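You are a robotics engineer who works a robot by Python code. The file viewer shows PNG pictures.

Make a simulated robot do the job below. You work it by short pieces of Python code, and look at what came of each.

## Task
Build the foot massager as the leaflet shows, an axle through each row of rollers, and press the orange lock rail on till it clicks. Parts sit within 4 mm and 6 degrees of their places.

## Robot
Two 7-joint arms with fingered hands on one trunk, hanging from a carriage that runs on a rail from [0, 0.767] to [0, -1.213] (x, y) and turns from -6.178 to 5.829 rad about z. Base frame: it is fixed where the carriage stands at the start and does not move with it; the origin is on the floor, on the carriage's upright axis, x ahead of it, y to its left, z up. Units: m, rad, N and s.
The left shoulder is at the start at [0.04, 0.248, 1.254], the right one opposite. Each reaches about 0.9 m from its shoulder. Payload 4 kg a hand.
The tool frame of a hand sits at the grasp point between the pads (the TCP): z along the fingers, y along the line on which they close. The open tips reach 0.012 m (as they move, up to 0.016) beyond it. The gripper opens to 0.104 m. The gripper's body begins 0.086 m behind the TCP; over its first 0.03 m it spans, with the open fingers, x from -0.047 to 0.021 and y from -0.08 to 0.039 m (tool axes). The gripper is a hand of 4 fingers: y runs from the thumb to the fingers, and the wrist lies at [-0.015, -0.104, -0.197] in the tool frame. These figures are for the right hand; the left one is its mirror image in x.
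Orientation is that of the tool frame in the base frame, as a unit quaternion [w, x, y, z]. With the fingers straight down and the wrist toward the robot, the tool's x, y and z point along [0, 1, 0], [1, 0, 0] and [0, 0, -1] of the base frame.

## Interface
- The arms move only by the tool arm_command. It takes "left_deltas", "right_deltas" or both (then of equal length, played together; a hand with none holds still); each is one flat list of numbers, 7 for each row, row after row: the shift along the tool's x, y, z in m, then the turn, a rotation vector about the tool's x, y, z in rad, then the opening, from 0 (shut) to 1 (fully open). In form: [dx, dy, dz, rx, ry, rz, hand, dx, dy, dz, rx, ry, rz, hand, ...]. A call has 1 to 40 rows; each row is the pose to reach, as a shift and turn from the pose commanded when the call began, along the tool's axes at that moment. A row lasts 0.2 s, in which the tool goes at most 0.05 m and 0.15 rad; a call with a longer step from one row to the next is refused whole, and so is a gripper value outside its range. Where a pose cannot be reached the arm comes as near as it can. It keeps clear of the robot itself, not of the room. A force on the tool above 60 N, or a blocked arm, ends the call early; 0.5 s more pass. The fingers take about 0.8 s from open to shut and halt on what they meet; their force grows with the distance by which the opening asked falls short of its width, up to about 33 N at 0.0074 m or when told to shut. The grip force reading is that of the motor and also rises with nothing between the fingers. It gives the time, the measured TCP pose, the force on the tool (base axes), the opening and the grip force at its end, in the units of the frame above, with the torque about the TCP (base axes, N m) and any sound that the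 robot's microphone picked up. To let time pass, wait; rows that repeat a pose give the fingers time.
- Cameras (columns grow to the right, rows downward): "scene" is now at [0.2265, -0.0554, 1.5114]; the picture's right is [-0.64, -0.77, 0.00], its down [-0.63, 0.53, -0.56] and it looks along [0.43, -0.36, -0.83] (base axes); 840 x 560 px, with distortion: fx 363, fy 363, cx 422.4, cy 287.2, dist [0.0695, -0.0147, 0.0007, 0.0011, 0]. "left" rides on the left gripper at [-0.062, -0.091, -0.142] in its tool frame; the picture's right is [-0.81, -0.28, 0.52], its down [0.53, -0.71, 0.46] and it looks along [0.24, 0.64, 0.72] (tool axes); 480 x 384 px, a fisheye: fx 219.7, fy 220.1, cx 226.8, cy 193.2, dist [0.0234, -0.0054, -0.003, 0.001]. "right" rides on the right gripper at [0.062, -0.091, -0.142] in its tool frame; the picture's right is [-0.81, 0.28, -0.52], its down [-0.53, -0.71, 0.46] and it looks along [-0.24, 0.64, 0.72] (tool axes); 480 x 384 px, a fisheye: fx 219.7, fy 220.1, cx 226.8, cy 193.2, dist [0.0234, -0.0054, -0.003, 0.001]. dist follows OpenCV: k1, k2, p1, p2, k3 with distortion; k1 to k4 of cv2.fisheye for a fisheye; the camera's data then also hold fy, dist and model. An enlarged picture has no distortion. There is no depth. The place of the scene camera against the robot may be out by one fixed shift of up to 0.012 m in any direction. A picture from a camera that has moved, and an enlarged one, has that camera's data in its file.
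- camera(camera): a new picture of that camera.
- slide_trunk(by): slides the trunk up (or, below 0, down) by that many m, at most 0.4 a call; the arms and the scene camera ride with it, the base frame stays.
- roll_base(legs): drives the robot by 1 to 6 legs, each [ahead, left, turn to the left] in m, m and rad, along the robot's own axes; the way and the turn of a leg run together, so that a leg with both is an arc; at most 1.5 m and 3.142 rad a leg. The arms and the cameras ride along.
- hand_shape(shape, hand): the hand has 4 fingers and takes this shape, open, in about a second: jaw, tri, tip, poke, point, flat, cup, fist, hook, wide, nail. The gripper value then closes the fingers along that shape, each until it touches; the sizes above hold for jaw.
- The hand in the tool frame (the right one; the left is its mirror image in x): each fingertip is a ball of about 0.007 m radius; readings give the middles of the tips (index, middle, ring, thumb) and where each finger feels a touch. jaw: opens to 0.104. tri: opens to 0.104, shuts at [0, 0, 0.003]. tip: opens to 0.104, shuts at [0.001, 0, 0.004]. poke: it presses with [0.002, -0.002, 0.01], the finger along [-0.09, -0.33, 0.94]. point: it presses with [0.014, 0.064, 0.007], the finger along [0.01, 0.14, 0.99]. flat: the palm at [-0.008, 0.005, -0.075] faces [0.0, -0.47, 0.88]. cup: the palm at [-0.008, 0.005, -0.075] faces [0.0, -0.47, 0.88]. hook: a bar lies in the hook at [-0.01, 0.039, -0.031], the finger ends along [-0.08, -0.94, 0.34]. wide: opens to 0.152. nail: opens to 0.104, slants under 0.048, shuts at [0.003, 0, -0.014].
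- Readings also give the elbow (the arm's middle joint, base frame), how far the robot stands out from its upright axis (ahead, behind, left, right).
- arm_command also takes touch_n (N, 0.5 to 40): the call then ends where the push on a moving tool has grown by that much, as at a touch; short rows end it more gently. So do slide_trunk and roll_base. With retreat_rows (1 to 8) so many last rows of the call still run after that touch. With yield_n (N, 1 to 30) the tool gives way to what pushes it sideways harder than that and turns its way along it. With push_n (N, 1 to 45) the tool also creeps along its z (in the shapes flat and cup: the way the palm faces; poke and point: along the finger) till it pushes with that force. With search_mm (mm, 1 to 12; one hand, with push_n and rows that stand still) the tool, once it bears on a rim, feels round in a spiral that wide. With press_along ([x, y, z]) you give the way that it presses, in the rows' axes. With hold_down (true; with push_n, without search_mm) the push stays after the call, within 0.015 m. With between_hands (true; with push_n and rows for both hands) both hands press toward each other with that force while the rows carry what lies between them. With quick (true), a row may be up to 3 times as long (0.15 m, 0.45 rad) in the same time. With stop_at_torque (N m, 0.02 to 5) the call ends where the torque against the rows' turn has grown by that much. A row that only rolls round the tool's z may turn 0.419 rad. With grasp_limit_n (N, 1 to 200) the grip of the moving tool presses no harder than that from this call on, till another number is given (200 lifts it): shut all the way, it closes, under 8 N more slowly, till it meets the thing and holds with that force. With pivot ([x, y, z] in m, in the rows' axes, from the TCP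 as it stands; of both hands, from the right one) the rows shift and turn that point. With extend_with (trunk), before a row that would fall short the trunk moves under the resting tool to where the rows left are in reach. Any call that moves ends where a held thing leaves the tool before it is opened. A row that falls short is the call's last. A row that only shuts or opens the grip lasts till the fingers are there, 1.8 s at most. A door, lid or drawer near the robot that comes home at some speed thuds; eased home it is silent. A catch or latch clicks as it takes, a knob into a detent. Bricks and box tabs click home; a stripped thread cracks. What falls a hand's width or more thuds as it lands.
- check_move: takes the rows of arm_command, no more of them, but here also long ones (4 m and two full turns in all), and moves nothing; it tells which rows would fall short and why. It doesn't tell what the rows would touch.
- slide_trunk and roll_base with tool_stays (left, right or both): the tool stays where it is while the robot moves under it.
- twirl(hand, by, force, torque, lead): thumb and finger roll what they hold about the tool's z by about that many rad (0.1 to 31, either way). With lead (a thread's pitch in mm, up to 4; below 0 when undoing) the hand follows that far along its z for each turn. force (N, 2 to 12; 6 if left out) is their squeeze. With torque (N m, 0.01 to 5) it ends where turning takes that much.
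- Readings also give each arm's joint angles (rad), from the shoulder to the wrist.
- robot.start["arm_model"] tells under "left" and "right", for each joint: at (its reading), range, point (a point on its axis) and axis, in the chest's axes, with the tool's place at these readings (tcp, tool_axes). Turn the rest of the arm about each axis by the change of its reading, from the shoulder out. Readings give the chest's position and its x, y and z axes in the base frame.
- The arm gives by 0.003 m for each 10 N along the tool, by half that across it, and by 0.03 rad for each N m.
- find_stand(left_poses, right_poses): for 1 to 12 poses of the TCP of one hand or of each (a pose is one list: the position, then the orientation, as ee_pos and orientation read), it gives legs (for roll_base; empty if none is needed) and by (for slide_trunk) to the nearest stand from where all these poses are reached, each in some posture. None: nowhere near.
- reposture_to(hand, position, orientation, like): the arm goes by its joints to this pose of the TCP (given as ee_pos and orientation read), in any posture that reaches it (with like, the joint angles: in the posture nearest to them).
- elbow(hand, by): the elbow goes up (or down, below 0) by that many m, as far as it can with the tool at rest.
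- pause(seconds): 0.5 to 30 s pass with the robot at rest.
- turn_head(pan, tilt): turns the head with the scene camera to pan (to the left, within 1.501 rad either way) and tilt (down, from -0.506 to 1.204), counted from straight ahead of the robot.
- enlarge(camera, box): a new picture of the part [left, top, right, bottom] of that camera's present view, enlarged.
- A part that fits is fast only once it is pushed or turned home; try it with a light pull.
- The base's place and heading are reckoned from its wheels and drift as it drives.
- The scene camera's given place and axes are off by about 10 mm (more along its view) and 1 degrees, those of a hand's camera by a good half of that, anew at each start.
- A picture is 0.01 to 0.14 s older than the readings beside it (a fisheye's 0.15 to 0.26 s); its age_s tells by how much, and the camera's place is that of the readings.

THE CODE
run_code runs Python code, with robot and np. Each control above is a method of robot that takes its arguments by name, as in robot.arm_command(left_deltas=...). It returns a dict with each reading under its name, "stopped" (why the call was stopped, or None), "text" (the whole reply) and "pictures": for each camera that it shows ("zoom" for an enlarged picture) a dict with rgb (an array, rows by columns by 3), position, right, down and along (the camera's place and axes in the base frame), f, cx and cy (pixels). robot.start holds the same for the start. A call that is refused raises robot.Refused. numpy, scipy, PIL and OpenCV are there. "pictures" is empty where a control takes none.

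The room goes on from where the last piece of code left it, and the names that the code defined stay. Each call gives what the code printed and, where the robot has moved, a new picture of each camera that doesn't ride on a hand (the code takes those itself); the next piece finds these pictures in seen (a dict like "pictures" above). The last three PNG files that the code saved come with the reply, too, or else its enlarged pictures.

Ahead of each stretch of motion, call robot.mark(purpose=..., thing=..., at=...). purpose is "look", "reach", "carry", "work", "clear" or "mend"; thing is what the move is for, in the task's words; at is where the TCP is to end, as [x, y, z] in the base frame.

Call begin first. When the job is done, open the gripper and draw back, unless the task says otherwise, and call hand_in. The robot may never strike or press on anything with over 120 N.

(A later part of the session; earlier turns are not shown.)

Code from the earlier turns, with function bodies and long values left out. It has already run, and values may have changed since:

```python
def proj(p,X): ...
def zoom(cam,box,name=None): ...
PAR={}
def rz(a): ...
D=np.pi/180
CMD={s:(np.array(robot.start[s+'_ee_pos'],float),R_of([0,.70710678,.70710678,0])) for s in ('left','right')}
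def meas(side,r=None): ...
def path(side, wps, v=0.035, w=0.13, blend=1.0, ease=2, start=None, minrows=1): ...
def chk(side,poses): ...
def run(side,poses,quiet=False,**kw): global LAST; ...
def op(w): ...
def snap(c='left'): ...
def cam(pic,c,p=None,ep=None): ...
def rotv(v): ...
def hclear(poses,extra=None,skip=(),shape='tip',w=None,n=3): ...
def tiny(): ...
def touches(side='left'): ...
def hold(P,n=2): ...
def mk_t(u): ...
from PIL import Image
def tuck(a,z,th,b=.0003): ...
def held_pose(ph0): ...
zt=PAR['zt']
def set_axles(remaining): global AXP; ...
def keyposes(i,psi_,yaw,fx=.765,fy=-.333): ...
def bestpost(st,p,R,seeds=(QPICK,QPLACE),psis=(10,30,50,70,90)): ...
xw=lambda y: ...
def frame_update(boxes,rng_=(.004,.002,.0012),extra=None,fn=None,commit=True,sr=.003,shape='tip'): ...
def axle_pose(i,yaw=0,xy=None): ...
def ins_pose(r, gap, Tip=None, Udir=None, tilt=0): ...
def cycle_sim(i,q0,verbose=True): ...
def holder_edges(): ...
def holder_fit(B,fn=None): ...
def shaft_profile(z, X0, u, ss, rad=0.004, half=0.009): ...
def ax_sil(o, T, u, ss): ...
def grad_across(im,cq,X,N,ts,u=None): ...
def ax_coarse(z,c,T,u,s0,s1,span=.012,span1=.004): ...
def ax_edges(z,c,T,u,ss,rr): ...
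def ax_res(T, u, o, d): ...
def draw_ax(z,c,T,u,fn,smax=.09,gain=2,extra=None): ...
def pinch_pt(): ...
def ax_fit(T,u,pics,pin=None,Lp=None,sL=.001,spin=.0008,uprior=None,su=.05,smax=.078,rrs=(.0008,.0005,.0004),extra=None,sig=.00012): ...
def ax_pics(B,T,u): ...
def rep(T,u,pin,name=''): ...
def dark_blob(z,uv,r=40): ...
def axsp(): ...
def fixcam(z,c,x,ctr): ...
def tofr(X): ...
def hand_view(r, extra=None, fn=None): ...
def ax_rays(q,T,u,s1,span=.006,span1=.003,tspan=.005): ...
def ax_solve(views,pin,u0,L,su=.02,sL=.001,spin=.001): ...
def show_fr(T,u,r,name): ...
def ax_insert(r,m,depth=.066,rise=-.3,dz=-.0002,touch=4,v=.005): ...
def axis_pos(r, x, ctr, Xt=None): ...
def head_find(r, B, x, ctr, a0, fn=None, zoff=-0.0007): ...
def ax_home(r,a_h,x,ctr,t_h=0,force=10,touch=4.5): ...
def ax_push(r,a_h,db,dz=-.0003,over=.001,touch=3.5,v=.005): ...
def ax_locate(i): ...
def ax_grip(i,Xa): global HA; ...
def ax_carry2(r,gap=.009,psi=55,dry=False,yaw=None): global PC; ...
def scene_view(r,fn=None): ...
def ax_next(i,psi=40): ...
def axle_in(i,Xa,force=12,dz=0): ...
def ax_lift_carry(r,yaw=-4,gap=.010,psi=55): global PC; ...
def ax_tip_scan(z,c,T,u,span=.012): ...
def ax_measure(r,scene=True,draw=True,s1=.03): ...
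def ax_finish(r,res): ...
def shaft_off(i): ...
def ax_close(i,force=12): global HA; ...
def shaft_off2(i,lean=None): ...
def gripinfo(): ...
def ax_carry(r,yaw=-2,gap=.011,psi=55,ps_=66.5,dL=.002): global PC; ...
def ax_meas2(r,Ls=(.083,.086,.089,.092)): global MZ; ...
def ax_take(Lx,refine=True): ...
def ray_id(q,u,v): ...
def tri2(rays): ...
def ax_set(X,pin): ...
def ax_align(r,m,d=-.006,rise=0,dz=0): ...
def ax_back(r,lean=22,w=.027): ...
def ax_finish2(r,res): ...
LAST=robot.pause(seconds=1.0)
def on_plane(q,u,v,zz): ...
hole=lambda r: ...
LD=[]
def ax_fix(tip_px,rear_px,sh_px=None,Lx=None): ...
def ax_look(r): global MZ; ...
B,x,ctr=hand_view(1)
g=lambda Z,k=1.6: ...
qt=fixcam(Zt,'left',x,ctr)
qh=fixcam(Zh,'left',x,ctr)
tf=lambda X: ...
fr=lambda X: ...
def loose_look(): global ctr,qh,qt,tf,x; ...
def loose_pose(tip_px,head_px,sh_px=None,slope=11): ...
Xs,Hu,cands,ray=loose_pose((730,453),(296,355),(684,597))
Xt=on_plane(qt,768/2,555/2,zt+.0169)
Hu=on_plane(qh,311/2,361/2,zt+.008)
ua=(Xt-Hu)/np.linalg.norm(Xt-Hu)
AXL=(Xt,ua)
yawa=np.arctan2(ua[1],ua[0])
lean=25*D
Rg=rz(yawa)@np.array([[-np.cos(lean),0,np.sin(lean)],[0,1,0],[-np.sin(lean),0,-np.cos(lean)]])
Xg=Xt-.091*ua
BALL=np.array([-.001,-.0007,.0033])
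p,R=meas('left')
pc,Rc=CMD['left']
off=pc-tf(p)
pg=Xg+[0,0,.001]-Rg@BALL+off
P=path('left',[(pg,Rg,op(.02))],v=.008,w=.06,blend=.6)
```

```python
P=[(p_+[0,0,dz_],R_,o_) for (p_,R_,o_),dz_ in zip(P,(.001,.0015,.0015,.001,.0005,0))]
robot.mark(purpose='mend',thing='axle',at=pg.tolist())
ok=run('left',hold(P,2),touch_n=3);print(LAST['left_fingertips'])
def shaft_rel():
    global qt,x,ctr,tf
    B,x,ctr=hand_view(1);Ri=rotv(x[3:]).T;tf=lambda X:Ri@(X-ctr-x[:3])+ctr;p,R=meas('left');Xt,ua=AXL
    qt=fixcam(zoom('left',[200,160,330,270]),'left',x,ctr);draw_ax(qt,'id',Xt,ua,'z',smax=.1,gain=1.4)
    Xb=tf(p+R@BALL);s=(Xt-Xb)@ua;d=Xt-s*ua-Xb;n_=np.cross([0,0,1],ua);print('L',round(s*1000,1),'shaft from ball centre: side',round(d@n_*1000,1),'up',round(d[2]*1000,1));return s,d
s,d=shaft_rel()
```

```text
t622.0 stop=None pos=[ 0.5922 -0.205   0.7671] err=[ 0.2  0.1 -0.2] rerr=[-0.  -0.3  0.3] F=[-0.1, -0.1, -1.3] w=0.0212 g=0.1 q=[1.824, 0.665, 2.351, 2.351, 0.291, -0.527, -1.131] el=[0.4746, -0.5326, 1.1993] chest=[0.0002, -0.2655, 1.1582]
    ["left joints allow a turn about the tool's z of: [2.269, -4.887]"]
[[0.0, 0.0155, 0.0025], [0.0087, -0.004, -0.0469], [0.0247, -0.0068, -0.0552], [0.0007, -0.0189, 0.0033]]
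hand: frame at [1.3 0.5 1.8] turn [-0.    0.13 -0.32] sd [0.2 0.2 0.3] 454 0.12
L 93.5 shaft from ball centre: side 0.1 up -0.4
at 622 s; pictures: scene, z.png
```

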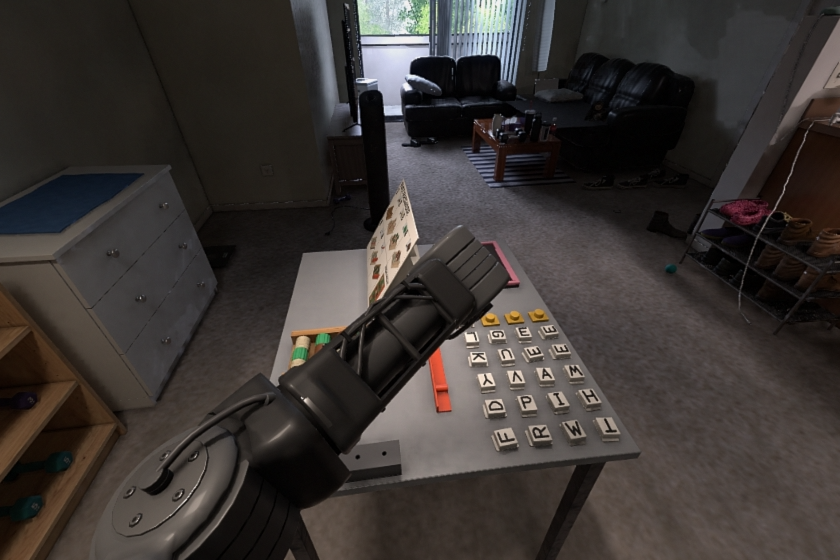

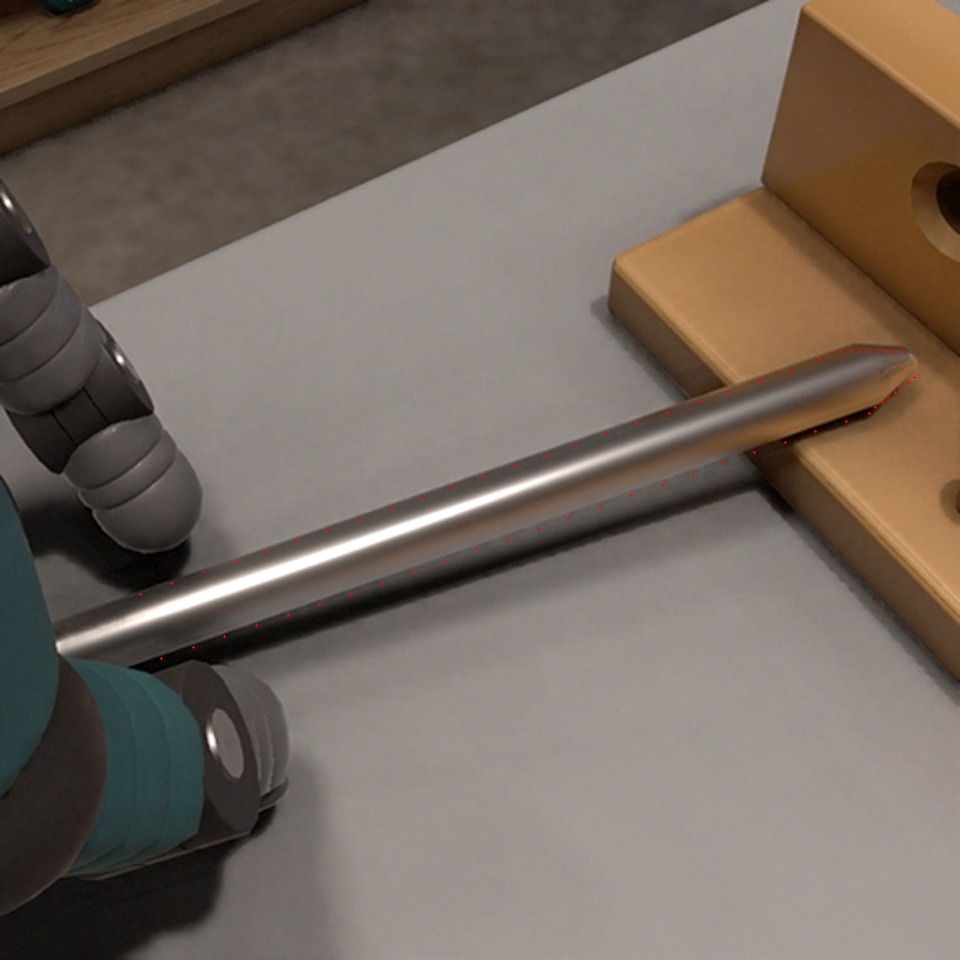

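```python
pc,Rc=CMD['left'];run('left',[(pc,Rc,0.)]*3,grasp_limit_n=7);gripinfo()
Z=zoom('left',[200,160,330,270]);Image.fromarray(g(Z)).resize((960,960),Image.LANCZOS).save('z.png')
```

```text
t623.9 stop=None pos=[ 0.5924 -0.205   0.7672] err=[ 0.4  0.1 -0.1] rerr=[ 0.  -0.1  0.3] F=[1.1, -0.6, -0.1] w=0.0031 g=7.4 q=[1.826, 0.665, 2.349, 2.351, 0.291, -0.525, -1.131] el=[0.4746, -0.5326, 1.1993] chest=[0.0001, -0.2655, 1.1582]
    ['left_touch: [[-0.0013, 0.0018, 0.0054], -, -, [0.0014, -0.0049, 0.0051]]', "left joints allow a turn about the tool's z of: [2.269, -4.887]"]
tips [[-1.2, 7.2, 3.8], [-0.2, -10.3, 3.3]] touch [[-1.3, 1.8, 5.4], [1.4, -4.9, 5.1]]
inside by [np.float64(-1.4), np.float64(-2.3)] sep 7.2 F [-0.06, 0.0, 0.37]
at 624 s; pictures: scene, z.png
```

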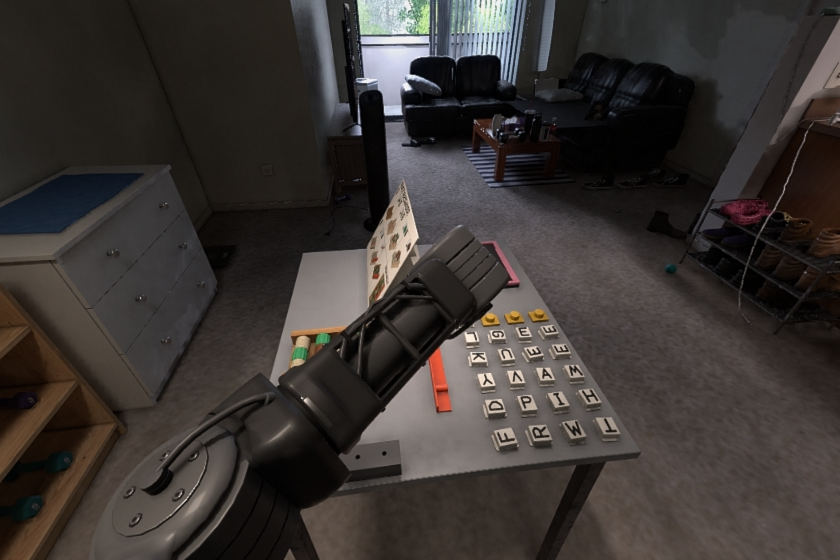

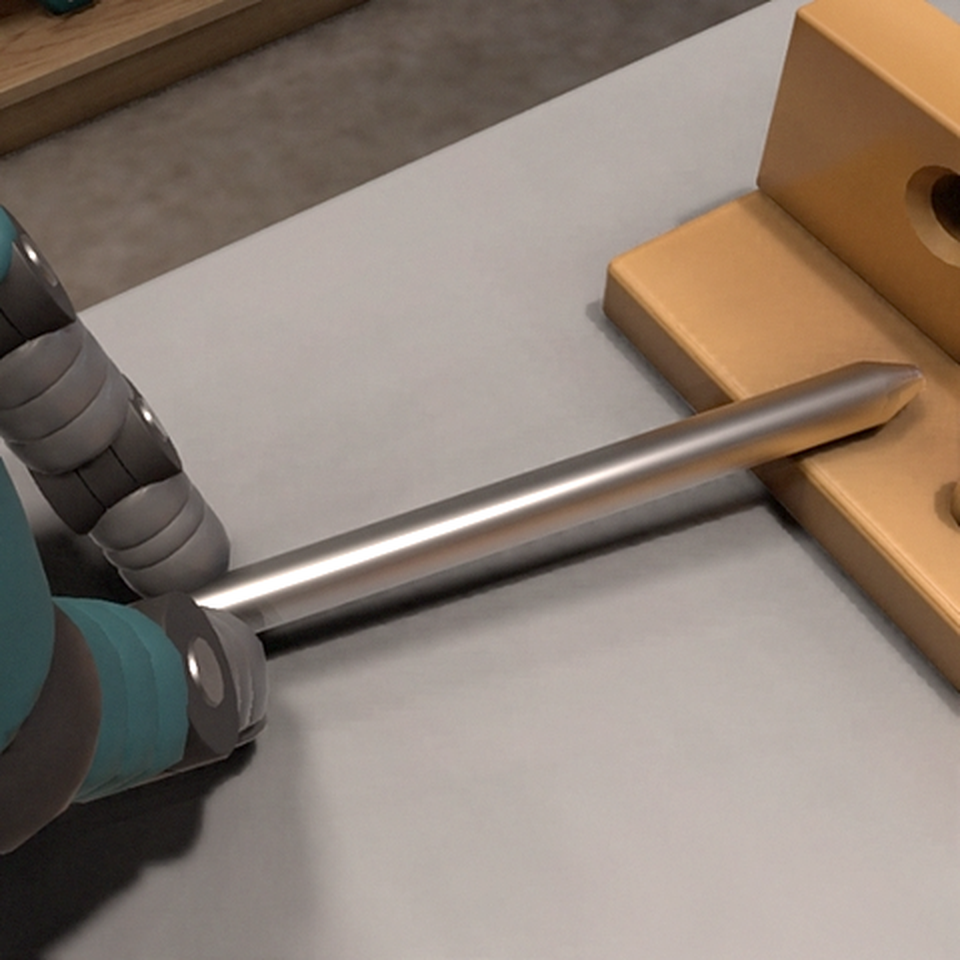

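```python
pc,Rc=CMD['left'];d=np.array([0,0,-.0024])
run('left',[(pc,Rc,op(.014))],quiet=True)
run('left',[(pc+.5*d,Rc,op(.014)),(pc+d,Rc,op(.014)),(pc+d,Rc,op(.014))],touch_n=3)
s,d_=shaft_rel()
pc,Rc=CMD['left'];run('left',[(pc,Rc,0.)]*3,grasp_limit_n=7);gripinfo()
```

```text
t626.0 stop=None pos=[ 0.5925 -0.2042  0.7631] err=[ 0.5  0.9 -1.8] rerr=[-0.  -0.3  0.3] F=[0.6, 0.1, 0.0] w=0.0138 g=0.0 q=[1.815, 0.668, 2.36, 2.344, 0.297, -0.527, -1.131] el=[0.4741, -0.5331, 1.1941] chest=[0.0001, -0.2655, 1.1582]
    ["left joints allow a turn about the tool's z of: [2.269, -4.887]"]
hand: frame at [0.1 0.7 0.1] turn [-0.01 -0.13 -0.32] sd [0.2 0.2 0.3] 451 0.11
L 92.4 shaft from ball centre: side -0.8 up 1.5
t627.7 stop=None pos=[ 0.5924 -0.2043  0.763 ] err=[ 0.4  0.8 -1.9] rerr=[ 0.  -0.1  0.3] F=[-0.5, -0.2, -0.1] w=0.0042 g=7.0 q=[1.815, 0.668, 2.36, 2.344, 0.297, -0.527, -1.131] el=[0.4741, -0.5331, 1.1941] chest=[0.0, -0.2655, 1.1582]
    ['left_touch: [[-0.0009, 0.0032, 0.0045], -, -, [-0.0006, -0.0046, 0.0031]]', "left joints allow a turn about the tool's z of: [2.269, -4.887]"]
tips [[-2.1, 7.2, 5.3], [0.7, -10.6, 3.6]] touch [[-0.9, 3.2, 4.5], [-0.6, -4.6, 3.1]]
inside by [np.float64(0.2), np.float64(1.0)] sep 7.9 F [-0.07, 0.23, 0.14]
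at 628 s; pictures: scene, z.png
```

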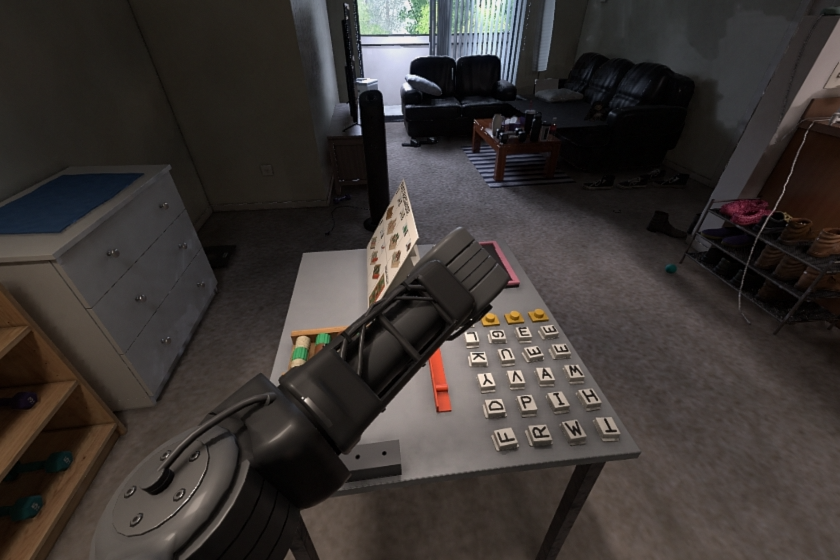

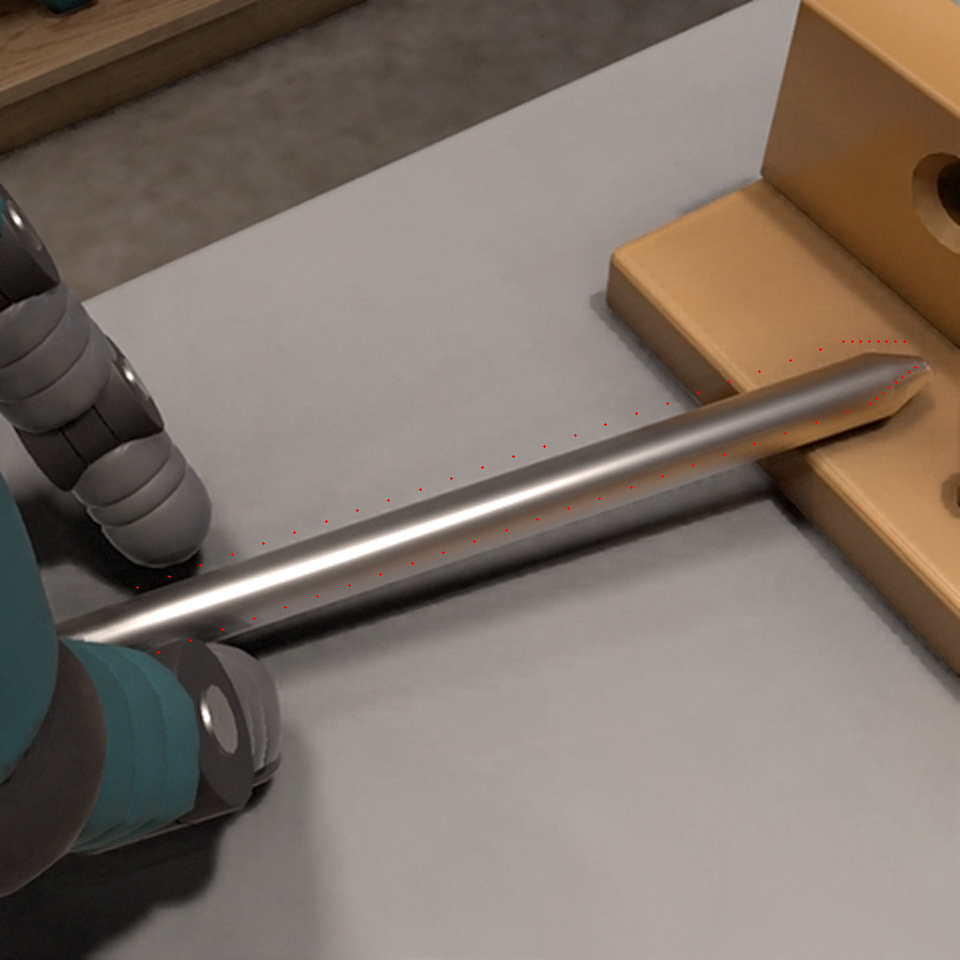

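```python
p,R=meas('left');Ri=rotv(x[3:]).T;pt=pinch_pt();U=R.T@Ri.T@AXL[1];HA=dict(L=.0932,U=U,T=pt+.0932*U);print(HA)
Xn=tf(p+R@HA['T']);m=show_fr(Xn,AXL[1],1,'now');pc,Rc=CMD['left']
P0,pose=ax_align(1,m,d=-.010,dz=-.0005);pe,Re=pose(-.010)
P=path('left',[(pc+[-.001,0,.009],Rc,None,.7),(pe,Re,None,1)],v=.006,w=.035,blend=.6);print(len(P),pe-pc,chk('left',P+[(*pose(d_),0.) for d_ in (.02,.05,.082)]).split('\n')[0],hclear(P[2:],extra=axsp(),w=.008,n=3))
robot.mark(purpose='carry',thing='axle to row 1',at=pe.tolist());ok=run('left',hold(P,2),touch_n=4,grasp_limit_n=7.5);gripinfo();ax_look(1)
```

```text
{'L': 0.0932, 'U': array([-0.92994793, -0.01056973,  0.3675393 ]), 'T': array([-0.08742115, -0.0016851 ,  0.03805466])}
now tip from hole (a,b,z) [ -7.6  -6.7 -17.6] yaw -10.35 rise 3.45
9 [-0.00397464 -0.01038169  0.02287591] every row is in reach [(7, 'nearwall', 0, 25), (8, 'table', 0, 39), (9, 'base', 0, 27)]
t630.2 stop=None pos=[ 0.5891 -0.2162  0.788 ] err=[ 1.  -0.8  0.2] rerr=[-0.1 -0.2 -0. ] F=[-0.7, -0.1, -0.8] w=0.0046 g=7.2 q=[1.951, 0.572, 2.243, 2.346, 0.307, -0.229, -1.093] el=[0.4506, -0.541, 1.237] chest=[0.0, -0.2655, 1.1582]
    ['left_touch: [[-0.0019, 0.0036, 0.0034], -, -, [-0.002, -0.0045, 0.0034]]', "left joints allow a turn about the tool's z of: [5.585, -4.538]"]
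tips [[-2.1, 7.2, 5.3], [-1.0, -10.3, 2.4]] touch [[-1.9, 3.6, 3.4], [-2.0, -4.5, 3.4]]
inside by [np.float64(1.6), np.float64(-0.5)] sep 8.1 F [-0.09, -0.05, -0.79]
hand: frame at [0.4 0.4 0.7] turn [ 0.02 -0.   -0.44] sd [0.2 0.2 0.3] 421 0.08
expected tip from hole (a,b,z) [-9.5 -1.8  1.2] yaw -0.21 rise 0.22
at 630 s; pictures: scene, z.png
```

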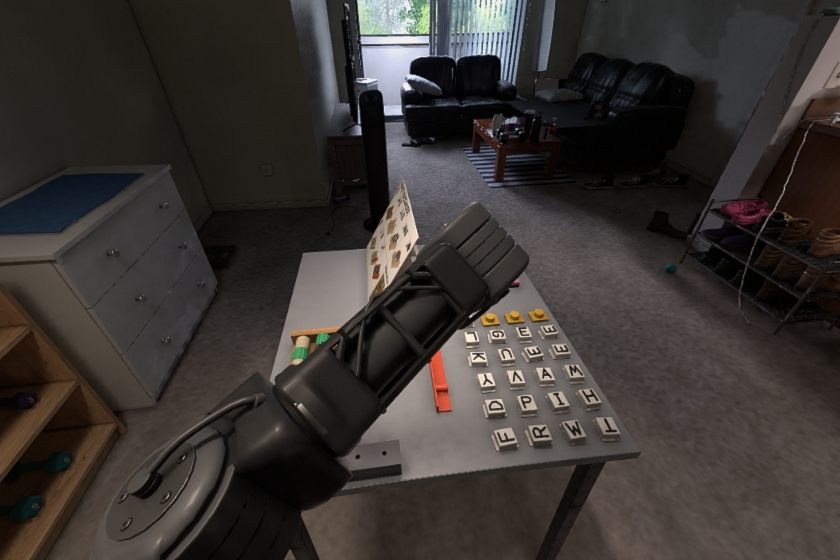

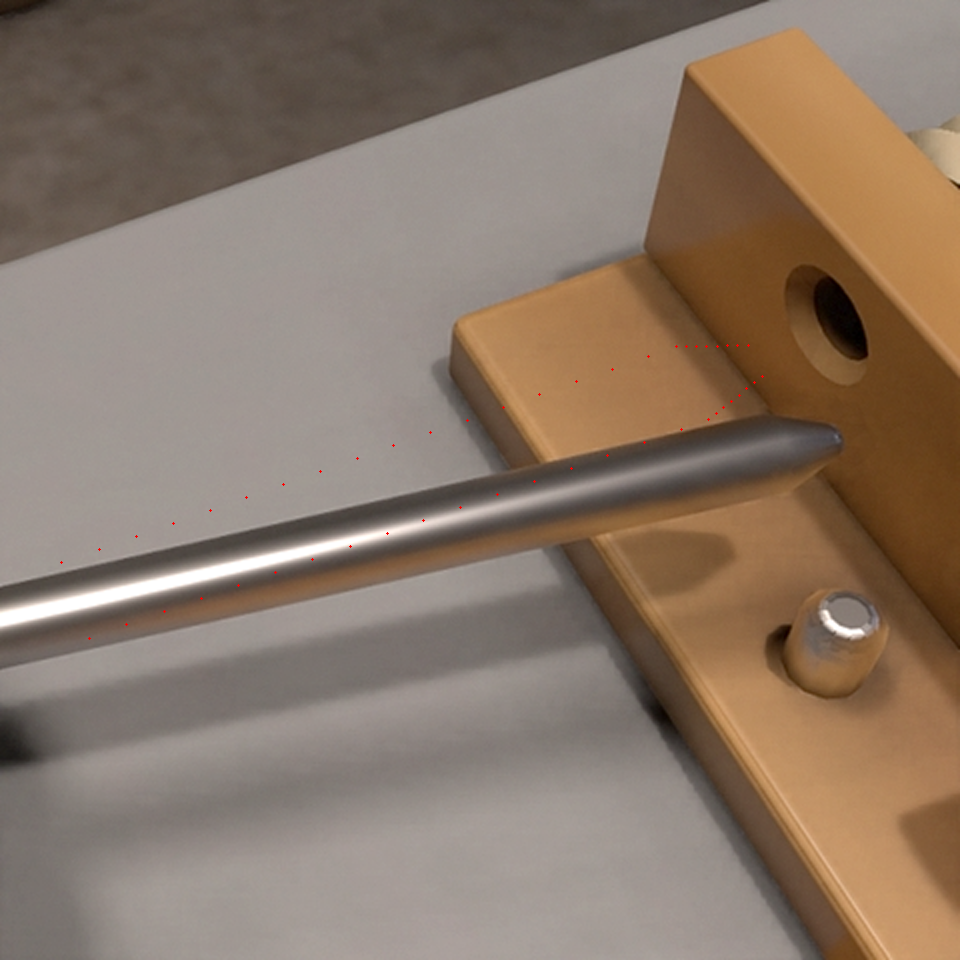

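```python
m=ax_fix((840,438),(0,626),(735,548));print(HA)
```

```text
by length tip from hole (a,b,z) [-10.8 -15.7   6.7] yaw -0.21 rise 0.22
by shadow 0.25 tip from hole (a,b,z) [-10.8 -15.7   6.7] yaw -0.21 rise 0.22
rear tip from hole (a,b,z) [-91.6  -2.3   2.1] yaw -8.78 rise 3.6
take L 93.2 tip from hole (a,b,z) [-10.8 -15.7   6.7] yaw -9.44 rise 3.24
{'L': 0.0931996968654153, 'U': array([-0.93396223, -0.17098626,  0.31381244]), 'T': array([-0.08815686, -0.0155786 ,  0.03254631])}
at 630 s; pictures: z.png
```

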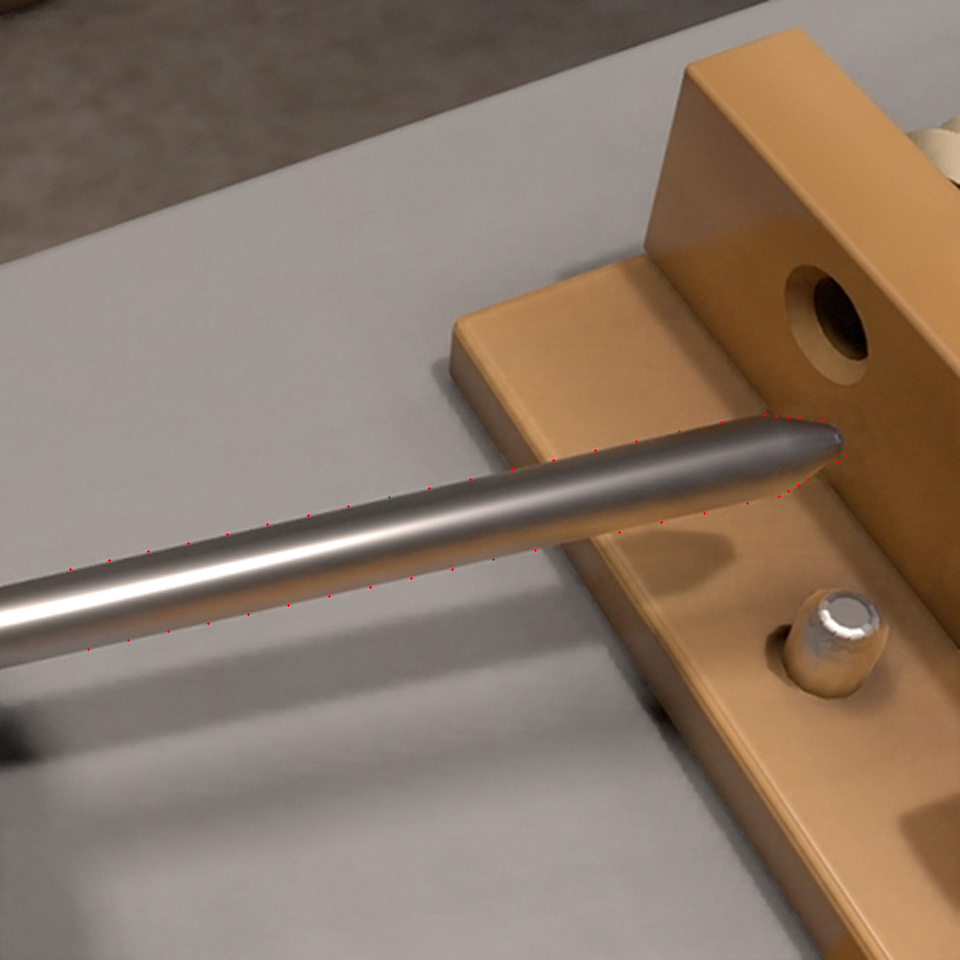

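```python
P,pose=ax_align(1,m,d=-.005,dz=-.0005);P=path('left',[(*pose(-.005),None,1)],v=.003,w=.03,blend=.6);print(len(P),chk('left',P+[(*pose(d_),0.) for d_ in (.02,.05,.082)]).split('\n')[0],hclear([(*pose(.081),0.)],w=.008,n=3))
robot.mark(purpose='carry',thing='axle to row 1',at=P[-1][0].tolist());ok=run('left',hold(P,2),touch_n=4);gripinfo();ax_look(1)
```

```text
7 every row is in reach [(3, 'nearwall', 0, 4), (11, 'base', 0, 4), (17, 'r11', 0, 4)]
t632.2 stop=None pos=[ 0.5923 -0.2159  0.7856] err=[-0.4 -0.6 -0.4] rerr=[ 0.1 -0.3  0.2] F=[-0.1, 0.0, -0.9] w=0.0047 g=7.2 q=[1.965, 0.572, 2.206, 2.26, 0.339, 0.016, -1.059] el=[0.4511, -0.5398, 1.2381] chest=[0.0, -0.2655, 1.1582]
    ['left_touch: [[-0.0024, 0.0022, 0.0036], -, -, [-0.0014, -0.0056, 0.0031]]', "left joints allow a turn about the tool's z of: [5.76, -4.363]"]
tips [[-2.1, 7.2, 5.3], [-1.0, -10.3, 2.4]] touch [[-2.4, 2.2, 3.6], [-1.4, -5.6, 3.1]]
inside by [np.float64(1.7), np.float64(-0.5)] sep 7.9 F [-0.47, 0.12, -0.81]
hand: frame at [ 0.7 -0.2  0.9] turn [-0.01 -0.07 -0.33] sd [0.2 0.2 0.3] 388 0.09
expected tip from hole (a,b,z) [-6.8  1.4 -1.2] yaw 0.17 rise -0.04
at 632 s; pictures: scene, z.png
```

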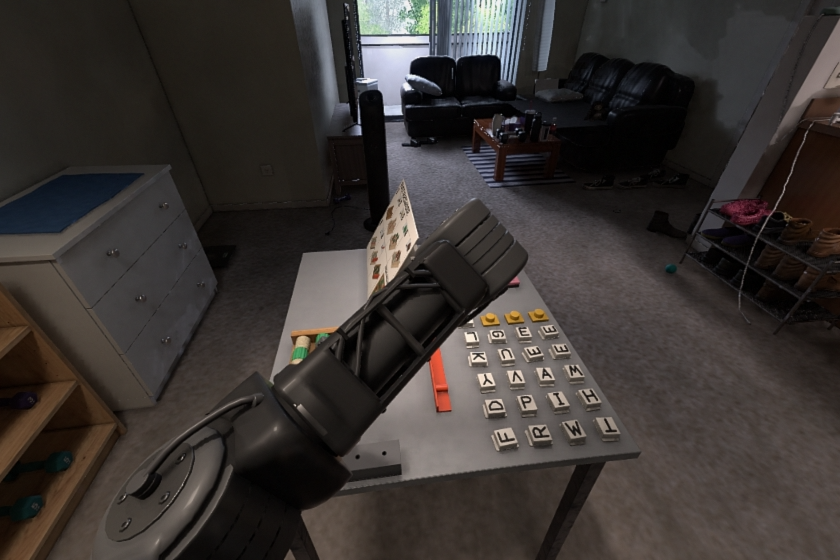

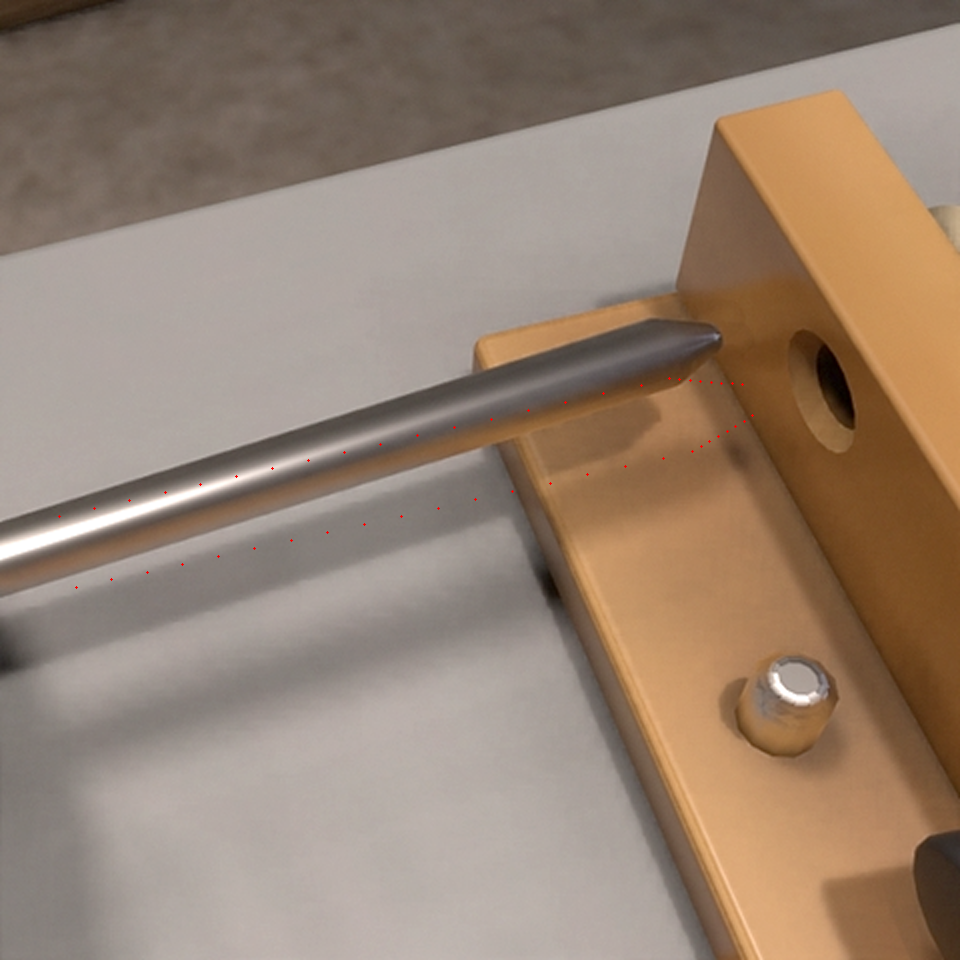

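```python
ims=[]
for k in range(4):
    Z=zoom('left',[260,170,340,250]);ims.append(g(Z));print(Z.get('age_s'))
    if k<3: LAST=robot.pause(seconds=.5);print(LAST['time'] if 'time' in LAST else '',LAST['left_fingertips'][0],LAST['left_fingertips'][3],LAST['left_finger_force'])
Image.fromarray(np.vstack([np.hstack(ims[:2]),np.hstack(ims[2:])])).save('z.png')
```

```text
0.237
 [-0.0021, 0.0072, 0.0053] [-0.001, -0.0103, 0.0024] 7.9
0.245
 [-0.0021, 0.0072, 0.0053] [-0.001, -0.0103, 0.0024] 7.4
0.221
 [-0.0021, 0.0072, 0.0053] [-0.001, -0.0103, 0.0024] 7.3
0.229
at 634 s; pictures: scene, z.png
```

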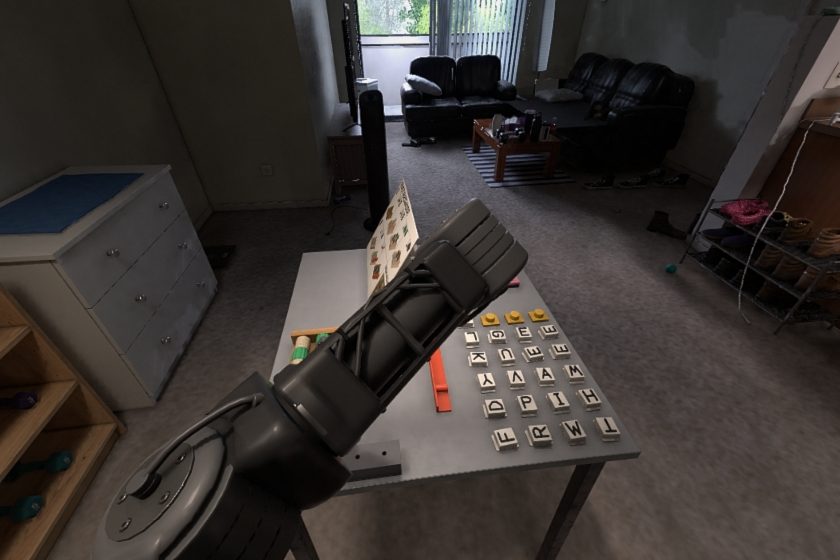

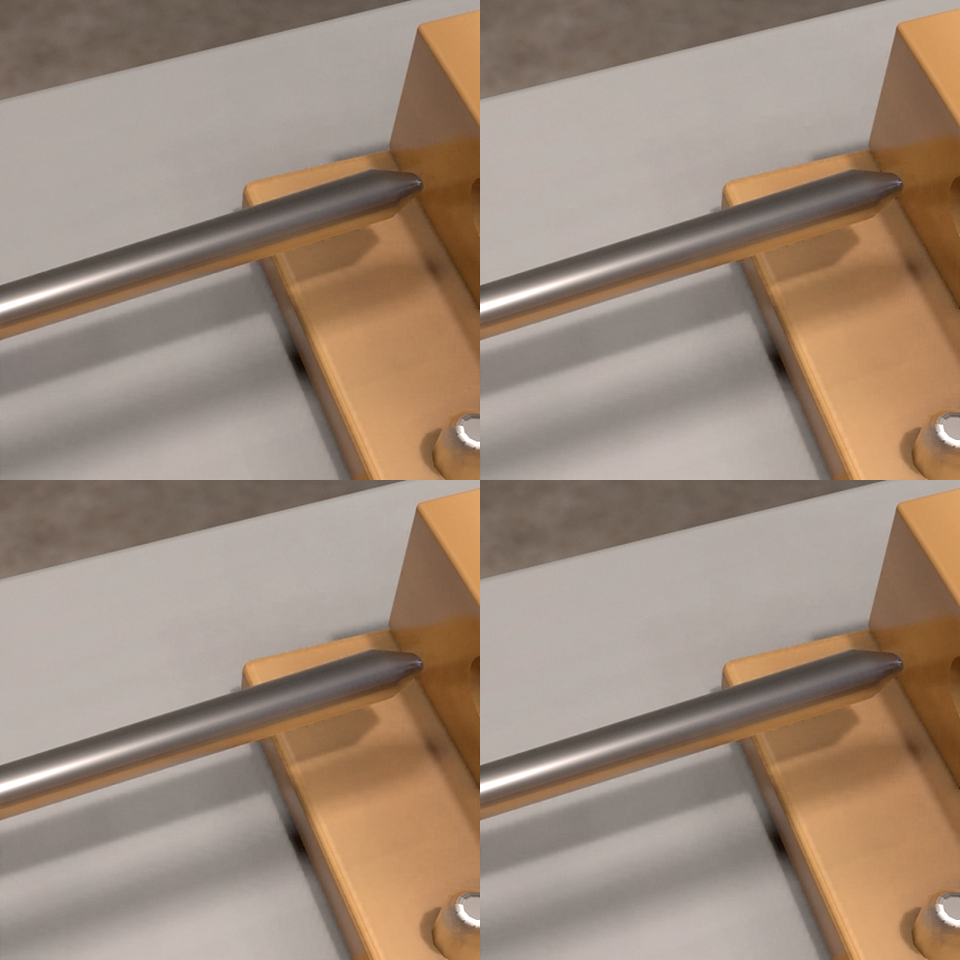

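```python
m=ax_fix((720,338),(0,556),(660,412));print(HA)
l,vv=m;pc,Rc=CMD['left'];Rz=rz(PAR['fyaw'])
p1=pc+Rz@(np.array([-.004,0,-.0003])-l)
P=path('left',[(p1,Rc,None,1)],v=.003,blend=.6);print(len(P),p1-pc)
robot.mark(purpose='carry',thing='axle to row 1',at=p1.tolist());ok=run('left',hold(P,2),touch_n=2.5);gripinfo();ax_look(1)
```

```text
by length tip from hole (a,b,z) [-7.   8.   1.2] yaw 0.17 rise -0.04
by shadow 0.44 tip from hole (a,b,z) [-6.5  8.7 -0.1] yaw 0.17 rise -0.04
rear tip from hole (a,b,z) [-88.2   2.2  -0.9] yaw 4.46 rise 1.05
take L 93.5 tip from hole (a,b,z) [-6.8  8.4  0.5] yaw 4.35 rise 0.98
{'L': 0.09347076475667267, 'U': array([-0.94882634, -0.09868392,  0.29998343]), 'T': array([-0.08984751, -0.00868429,  0.0312466 ])}
4 [ 0.00284882 -0.00833408 -0.0008498 ]
t635.1 stop=None pos=[ 0.5966 -0.2244  0.7849] err=[ 1.1 -0.8 -0.3] rerr=[ 0.1 -0.3  0.1] F=[-0.9, 0.2, -0.3] w=0.0047 g=7.3 q=[1.955, 0.55, 2.217, 2.246, 0.344, 0.042, -1.047] el=[0.4464, -0.5446, 1.2405] chest=[0.0, -0.2655, 1.1582]
    ['left_touch: [[-0.0025, 0.0024, 0.0037], -, -, [-0.0024, -0.0044, 0.003]]', "left joints allow a turn about the tool's z of: [5.76, -4.363]"]
tips [[-2.1, 7.2, 5.3], [-1.0, -10.3, 2.4]] touch [[-2.5, 2.4, 3.7], [-2.4, -4.4, 3.0]]
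inside by [np.float64(1.6), np.float64(0.0)] sep 6.8 F [-0.05, -0.38, -0.66]
hand: frame at [-0.5  0.8  1.9] turn [ 0.04 -0.06 -0.18] sd [0.2 0.2 0.3] 368 0.09
expected tip from hole (a,b,z) [-1.3 -1.3 -1.1] yaw 4.09 rise 0.99
at 635 s; pictures: scene, z.png
```

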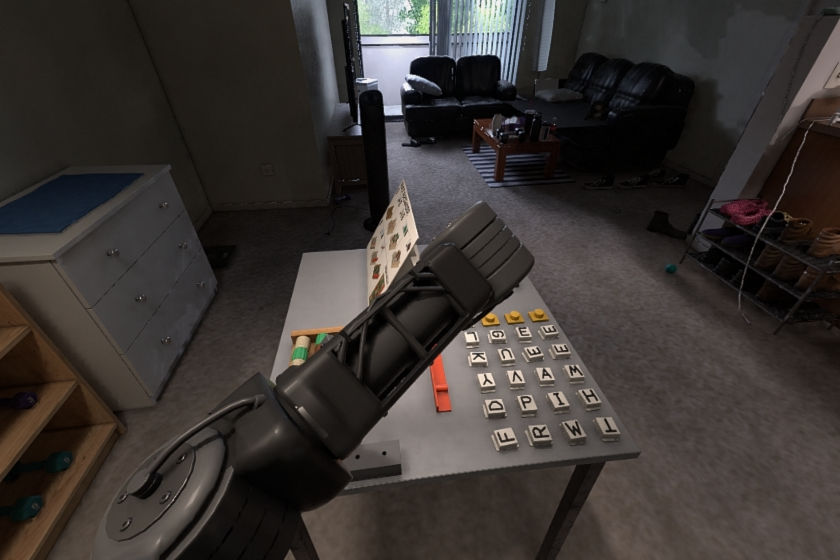

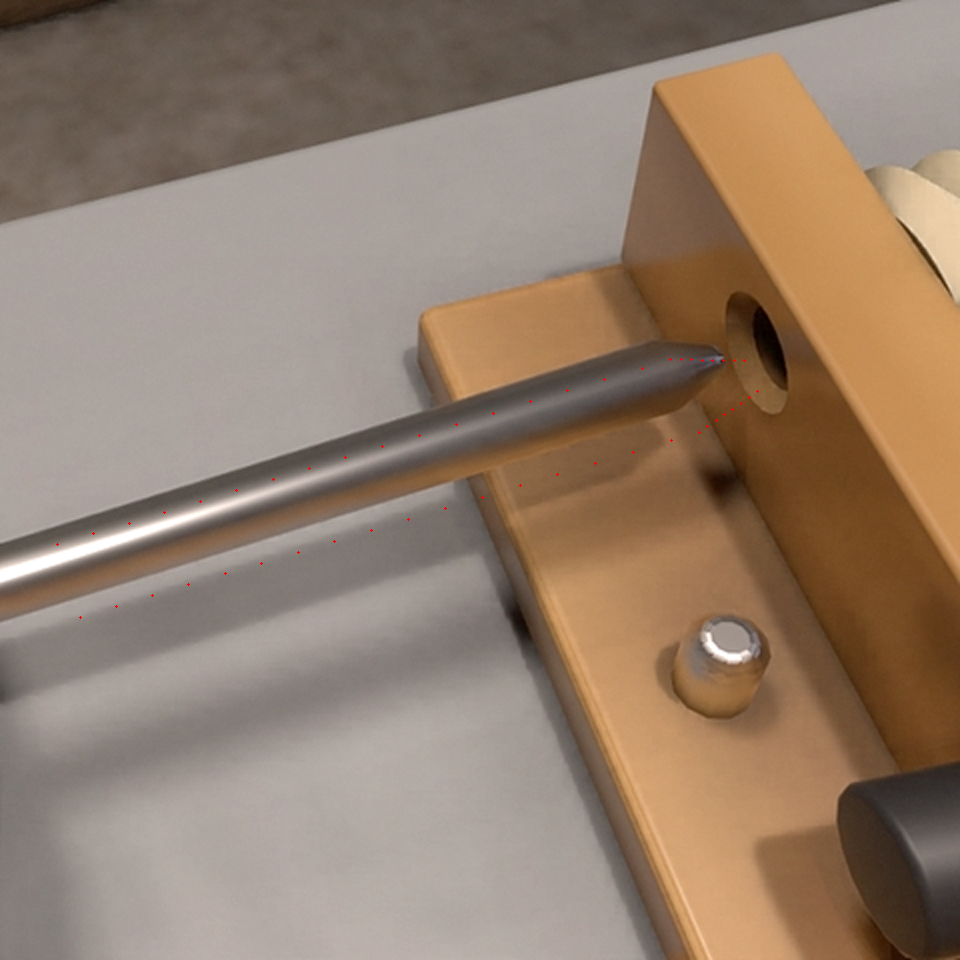

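```python
Z=zoom('left',[260,170,340,250]);Image.fromarray(np.hstack([ims[3],g(Z)])).save('z2.png')
print(HA);p,R=meas('left');B=snap();c=cam(B,'left');print('cam in tool',R.T@(np.array(c['position'])-p),R.T@np.array(c['along']));print(proj(c,np.array([p+R@HA['T']])))
print(Z.get('age_s'),{k:v for k,v in Z.items() if k!='rgb'})
```

```text
{'L': 0.09347076475667267, 'U': array([-0.94882634, -0.09868392,  0.29998343]), 'T': array([-0.08984751, -0.00868429,  0.0312466 ])}
cam in tool [-0.060743   -0.08593398 -0.14207755] [0.2417733  0.64231557 0.72730761]
[[336.45566171 202.53478743]]
0.225 {'position': array([ 0.6247, -0.3096,  0.9403]), 'right': array([ 0.9668, -0.1106, -0.2303]), 'down': array([-0.2305, -0.7668, -0.5991]), 'along': array([-0.1104,  0.6324, -0.7668]), 'f': 1134.5, 'cx': -173.4, 'cy': 141.7, 'age_s': 0.225}
at 635 s; pictures: z2.png
```

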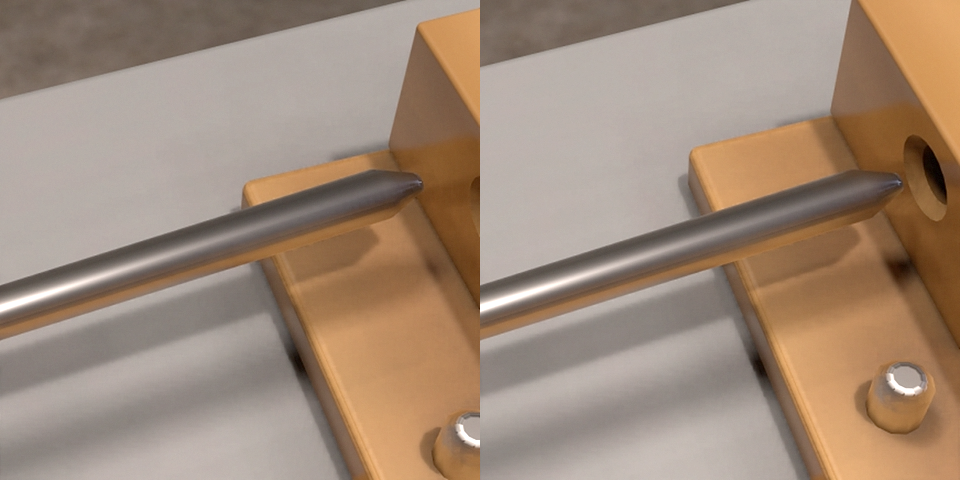

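```python
m=ax_fix((722,359),(0,580),(668,452),Lx=.0915);l,vv=m
pc,Rc=CMD['left'];Rz=rz(PAR['fyaw'])
pinb=l[1]-vv[1]*HA['L'];pinz=l[2]-vv[2]*HA['L'];print('pinch off axis',pinb*1000,pinz*1000)
```

```text
by length tip from hole (a,b,z) [-3.4  0.7 -0.1] yaw 4.09 rise 0.99
by shadow 0.41 tip from hole (a,b,z) [-4.4 -0.7  2.2] yaw 4.09 rise 0.99
rear tip from hole (a,b,z) [-82.2  -5.4  -1.4] yaw 5.04 rise 2.39
take L 91.0 tip from hole (a,b,z) [-3.9  0.   1. ] yaw 3.95 rise 1.78
pinch off axis -6.259172551555817 -1.7860332961821255
at 635 s; pictures: z.png
```

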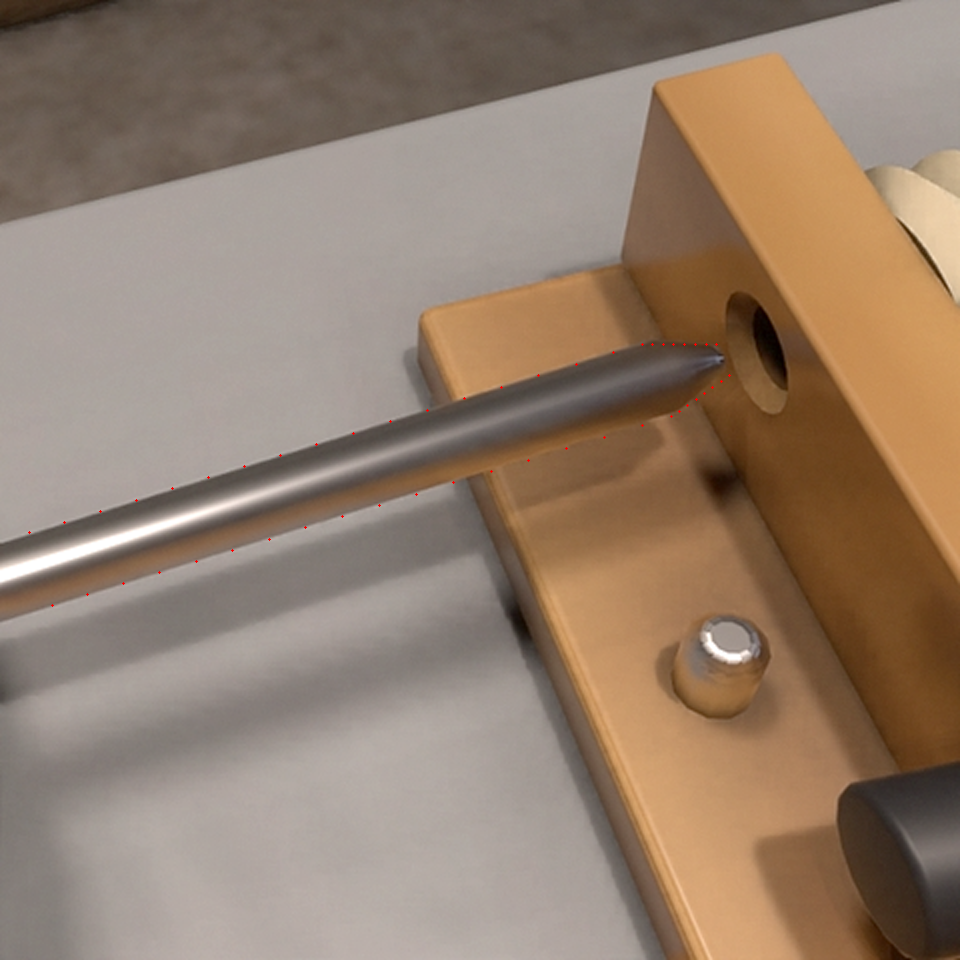

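```python
pin_t=HA['T']-HA['L']*HA['U'];Xp=pc+Rc@pin_t;R2=rz(-3.5*D)@Rc
p1=pc+Rz@np.array([.010,0,-.0006]);X2=Xp+Rz@np.array([.019,-pinb,-pinz-.0005]);p2=X2-R2@pin_t
P=path('left',[(p1,Rc,None,1),(p2,R2,None,1)],v=.004,w=.02,blend=.6);print(len(P))
robot.mark(purpose='work',thing='axle into row 1',at=(p2+Rz@np.array([.066,0,0])).tolist());ok=run('left',hold(P,2),touch_n=3);gripinfo()
B,x,ctr=hand_view(1,extra=axsp());print('pinch',(axis_pos(1,x,ctr,pinch_pt())*1000).round(1));Z=zoom('left',[200,160,330,270]);Image.fromarray(g(Z)).resize((960,960),Image.LANCZOS).save('z.png')
```

```text
7
t637.1 stop=None pos=[ 0.6144 -0.2175  0.7875] err=[ 0.1 -0.4  1. ] rerr=[-0.1 -0.3  0.1] F=[0.1, -0.3, 0.0] w=0.0048 g=7.4 q=[1.969, 0.592, 2.183, 2.218, 0.297, 0.007, -1.089] el=[0.4576, -0.5354, 1.2414] chest=[0.0, -0.2655, 1.1582]
    ['left_touch: [[-0.0017, 0.0027, 0.0046], -, -, [-0.0015, -0.005, 0.0025]]', "left joints allow a turn about the tool's z of: [5.76, -4.538]"]
tips [[-2.1, 7.2, 5.3], [-1.0, -10.3, 2.4]] touch [[-1.7, 2.7, 4.6], [-1.5, -5.0, 2.5]]
inside by [np.float64(0.5), np.float64(0.1)] sep 8.0 F [-0.42, 0.11, -0.49]
hand: frame at [0.3 0.5 1.2] turn [ 0.01 -0.03 -0.29] sd [0.1 0.2 0.3] 380 0.09
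pinch [-76.7  -2.8   0.3]
at 637 s; pictures: scene, z.png
```

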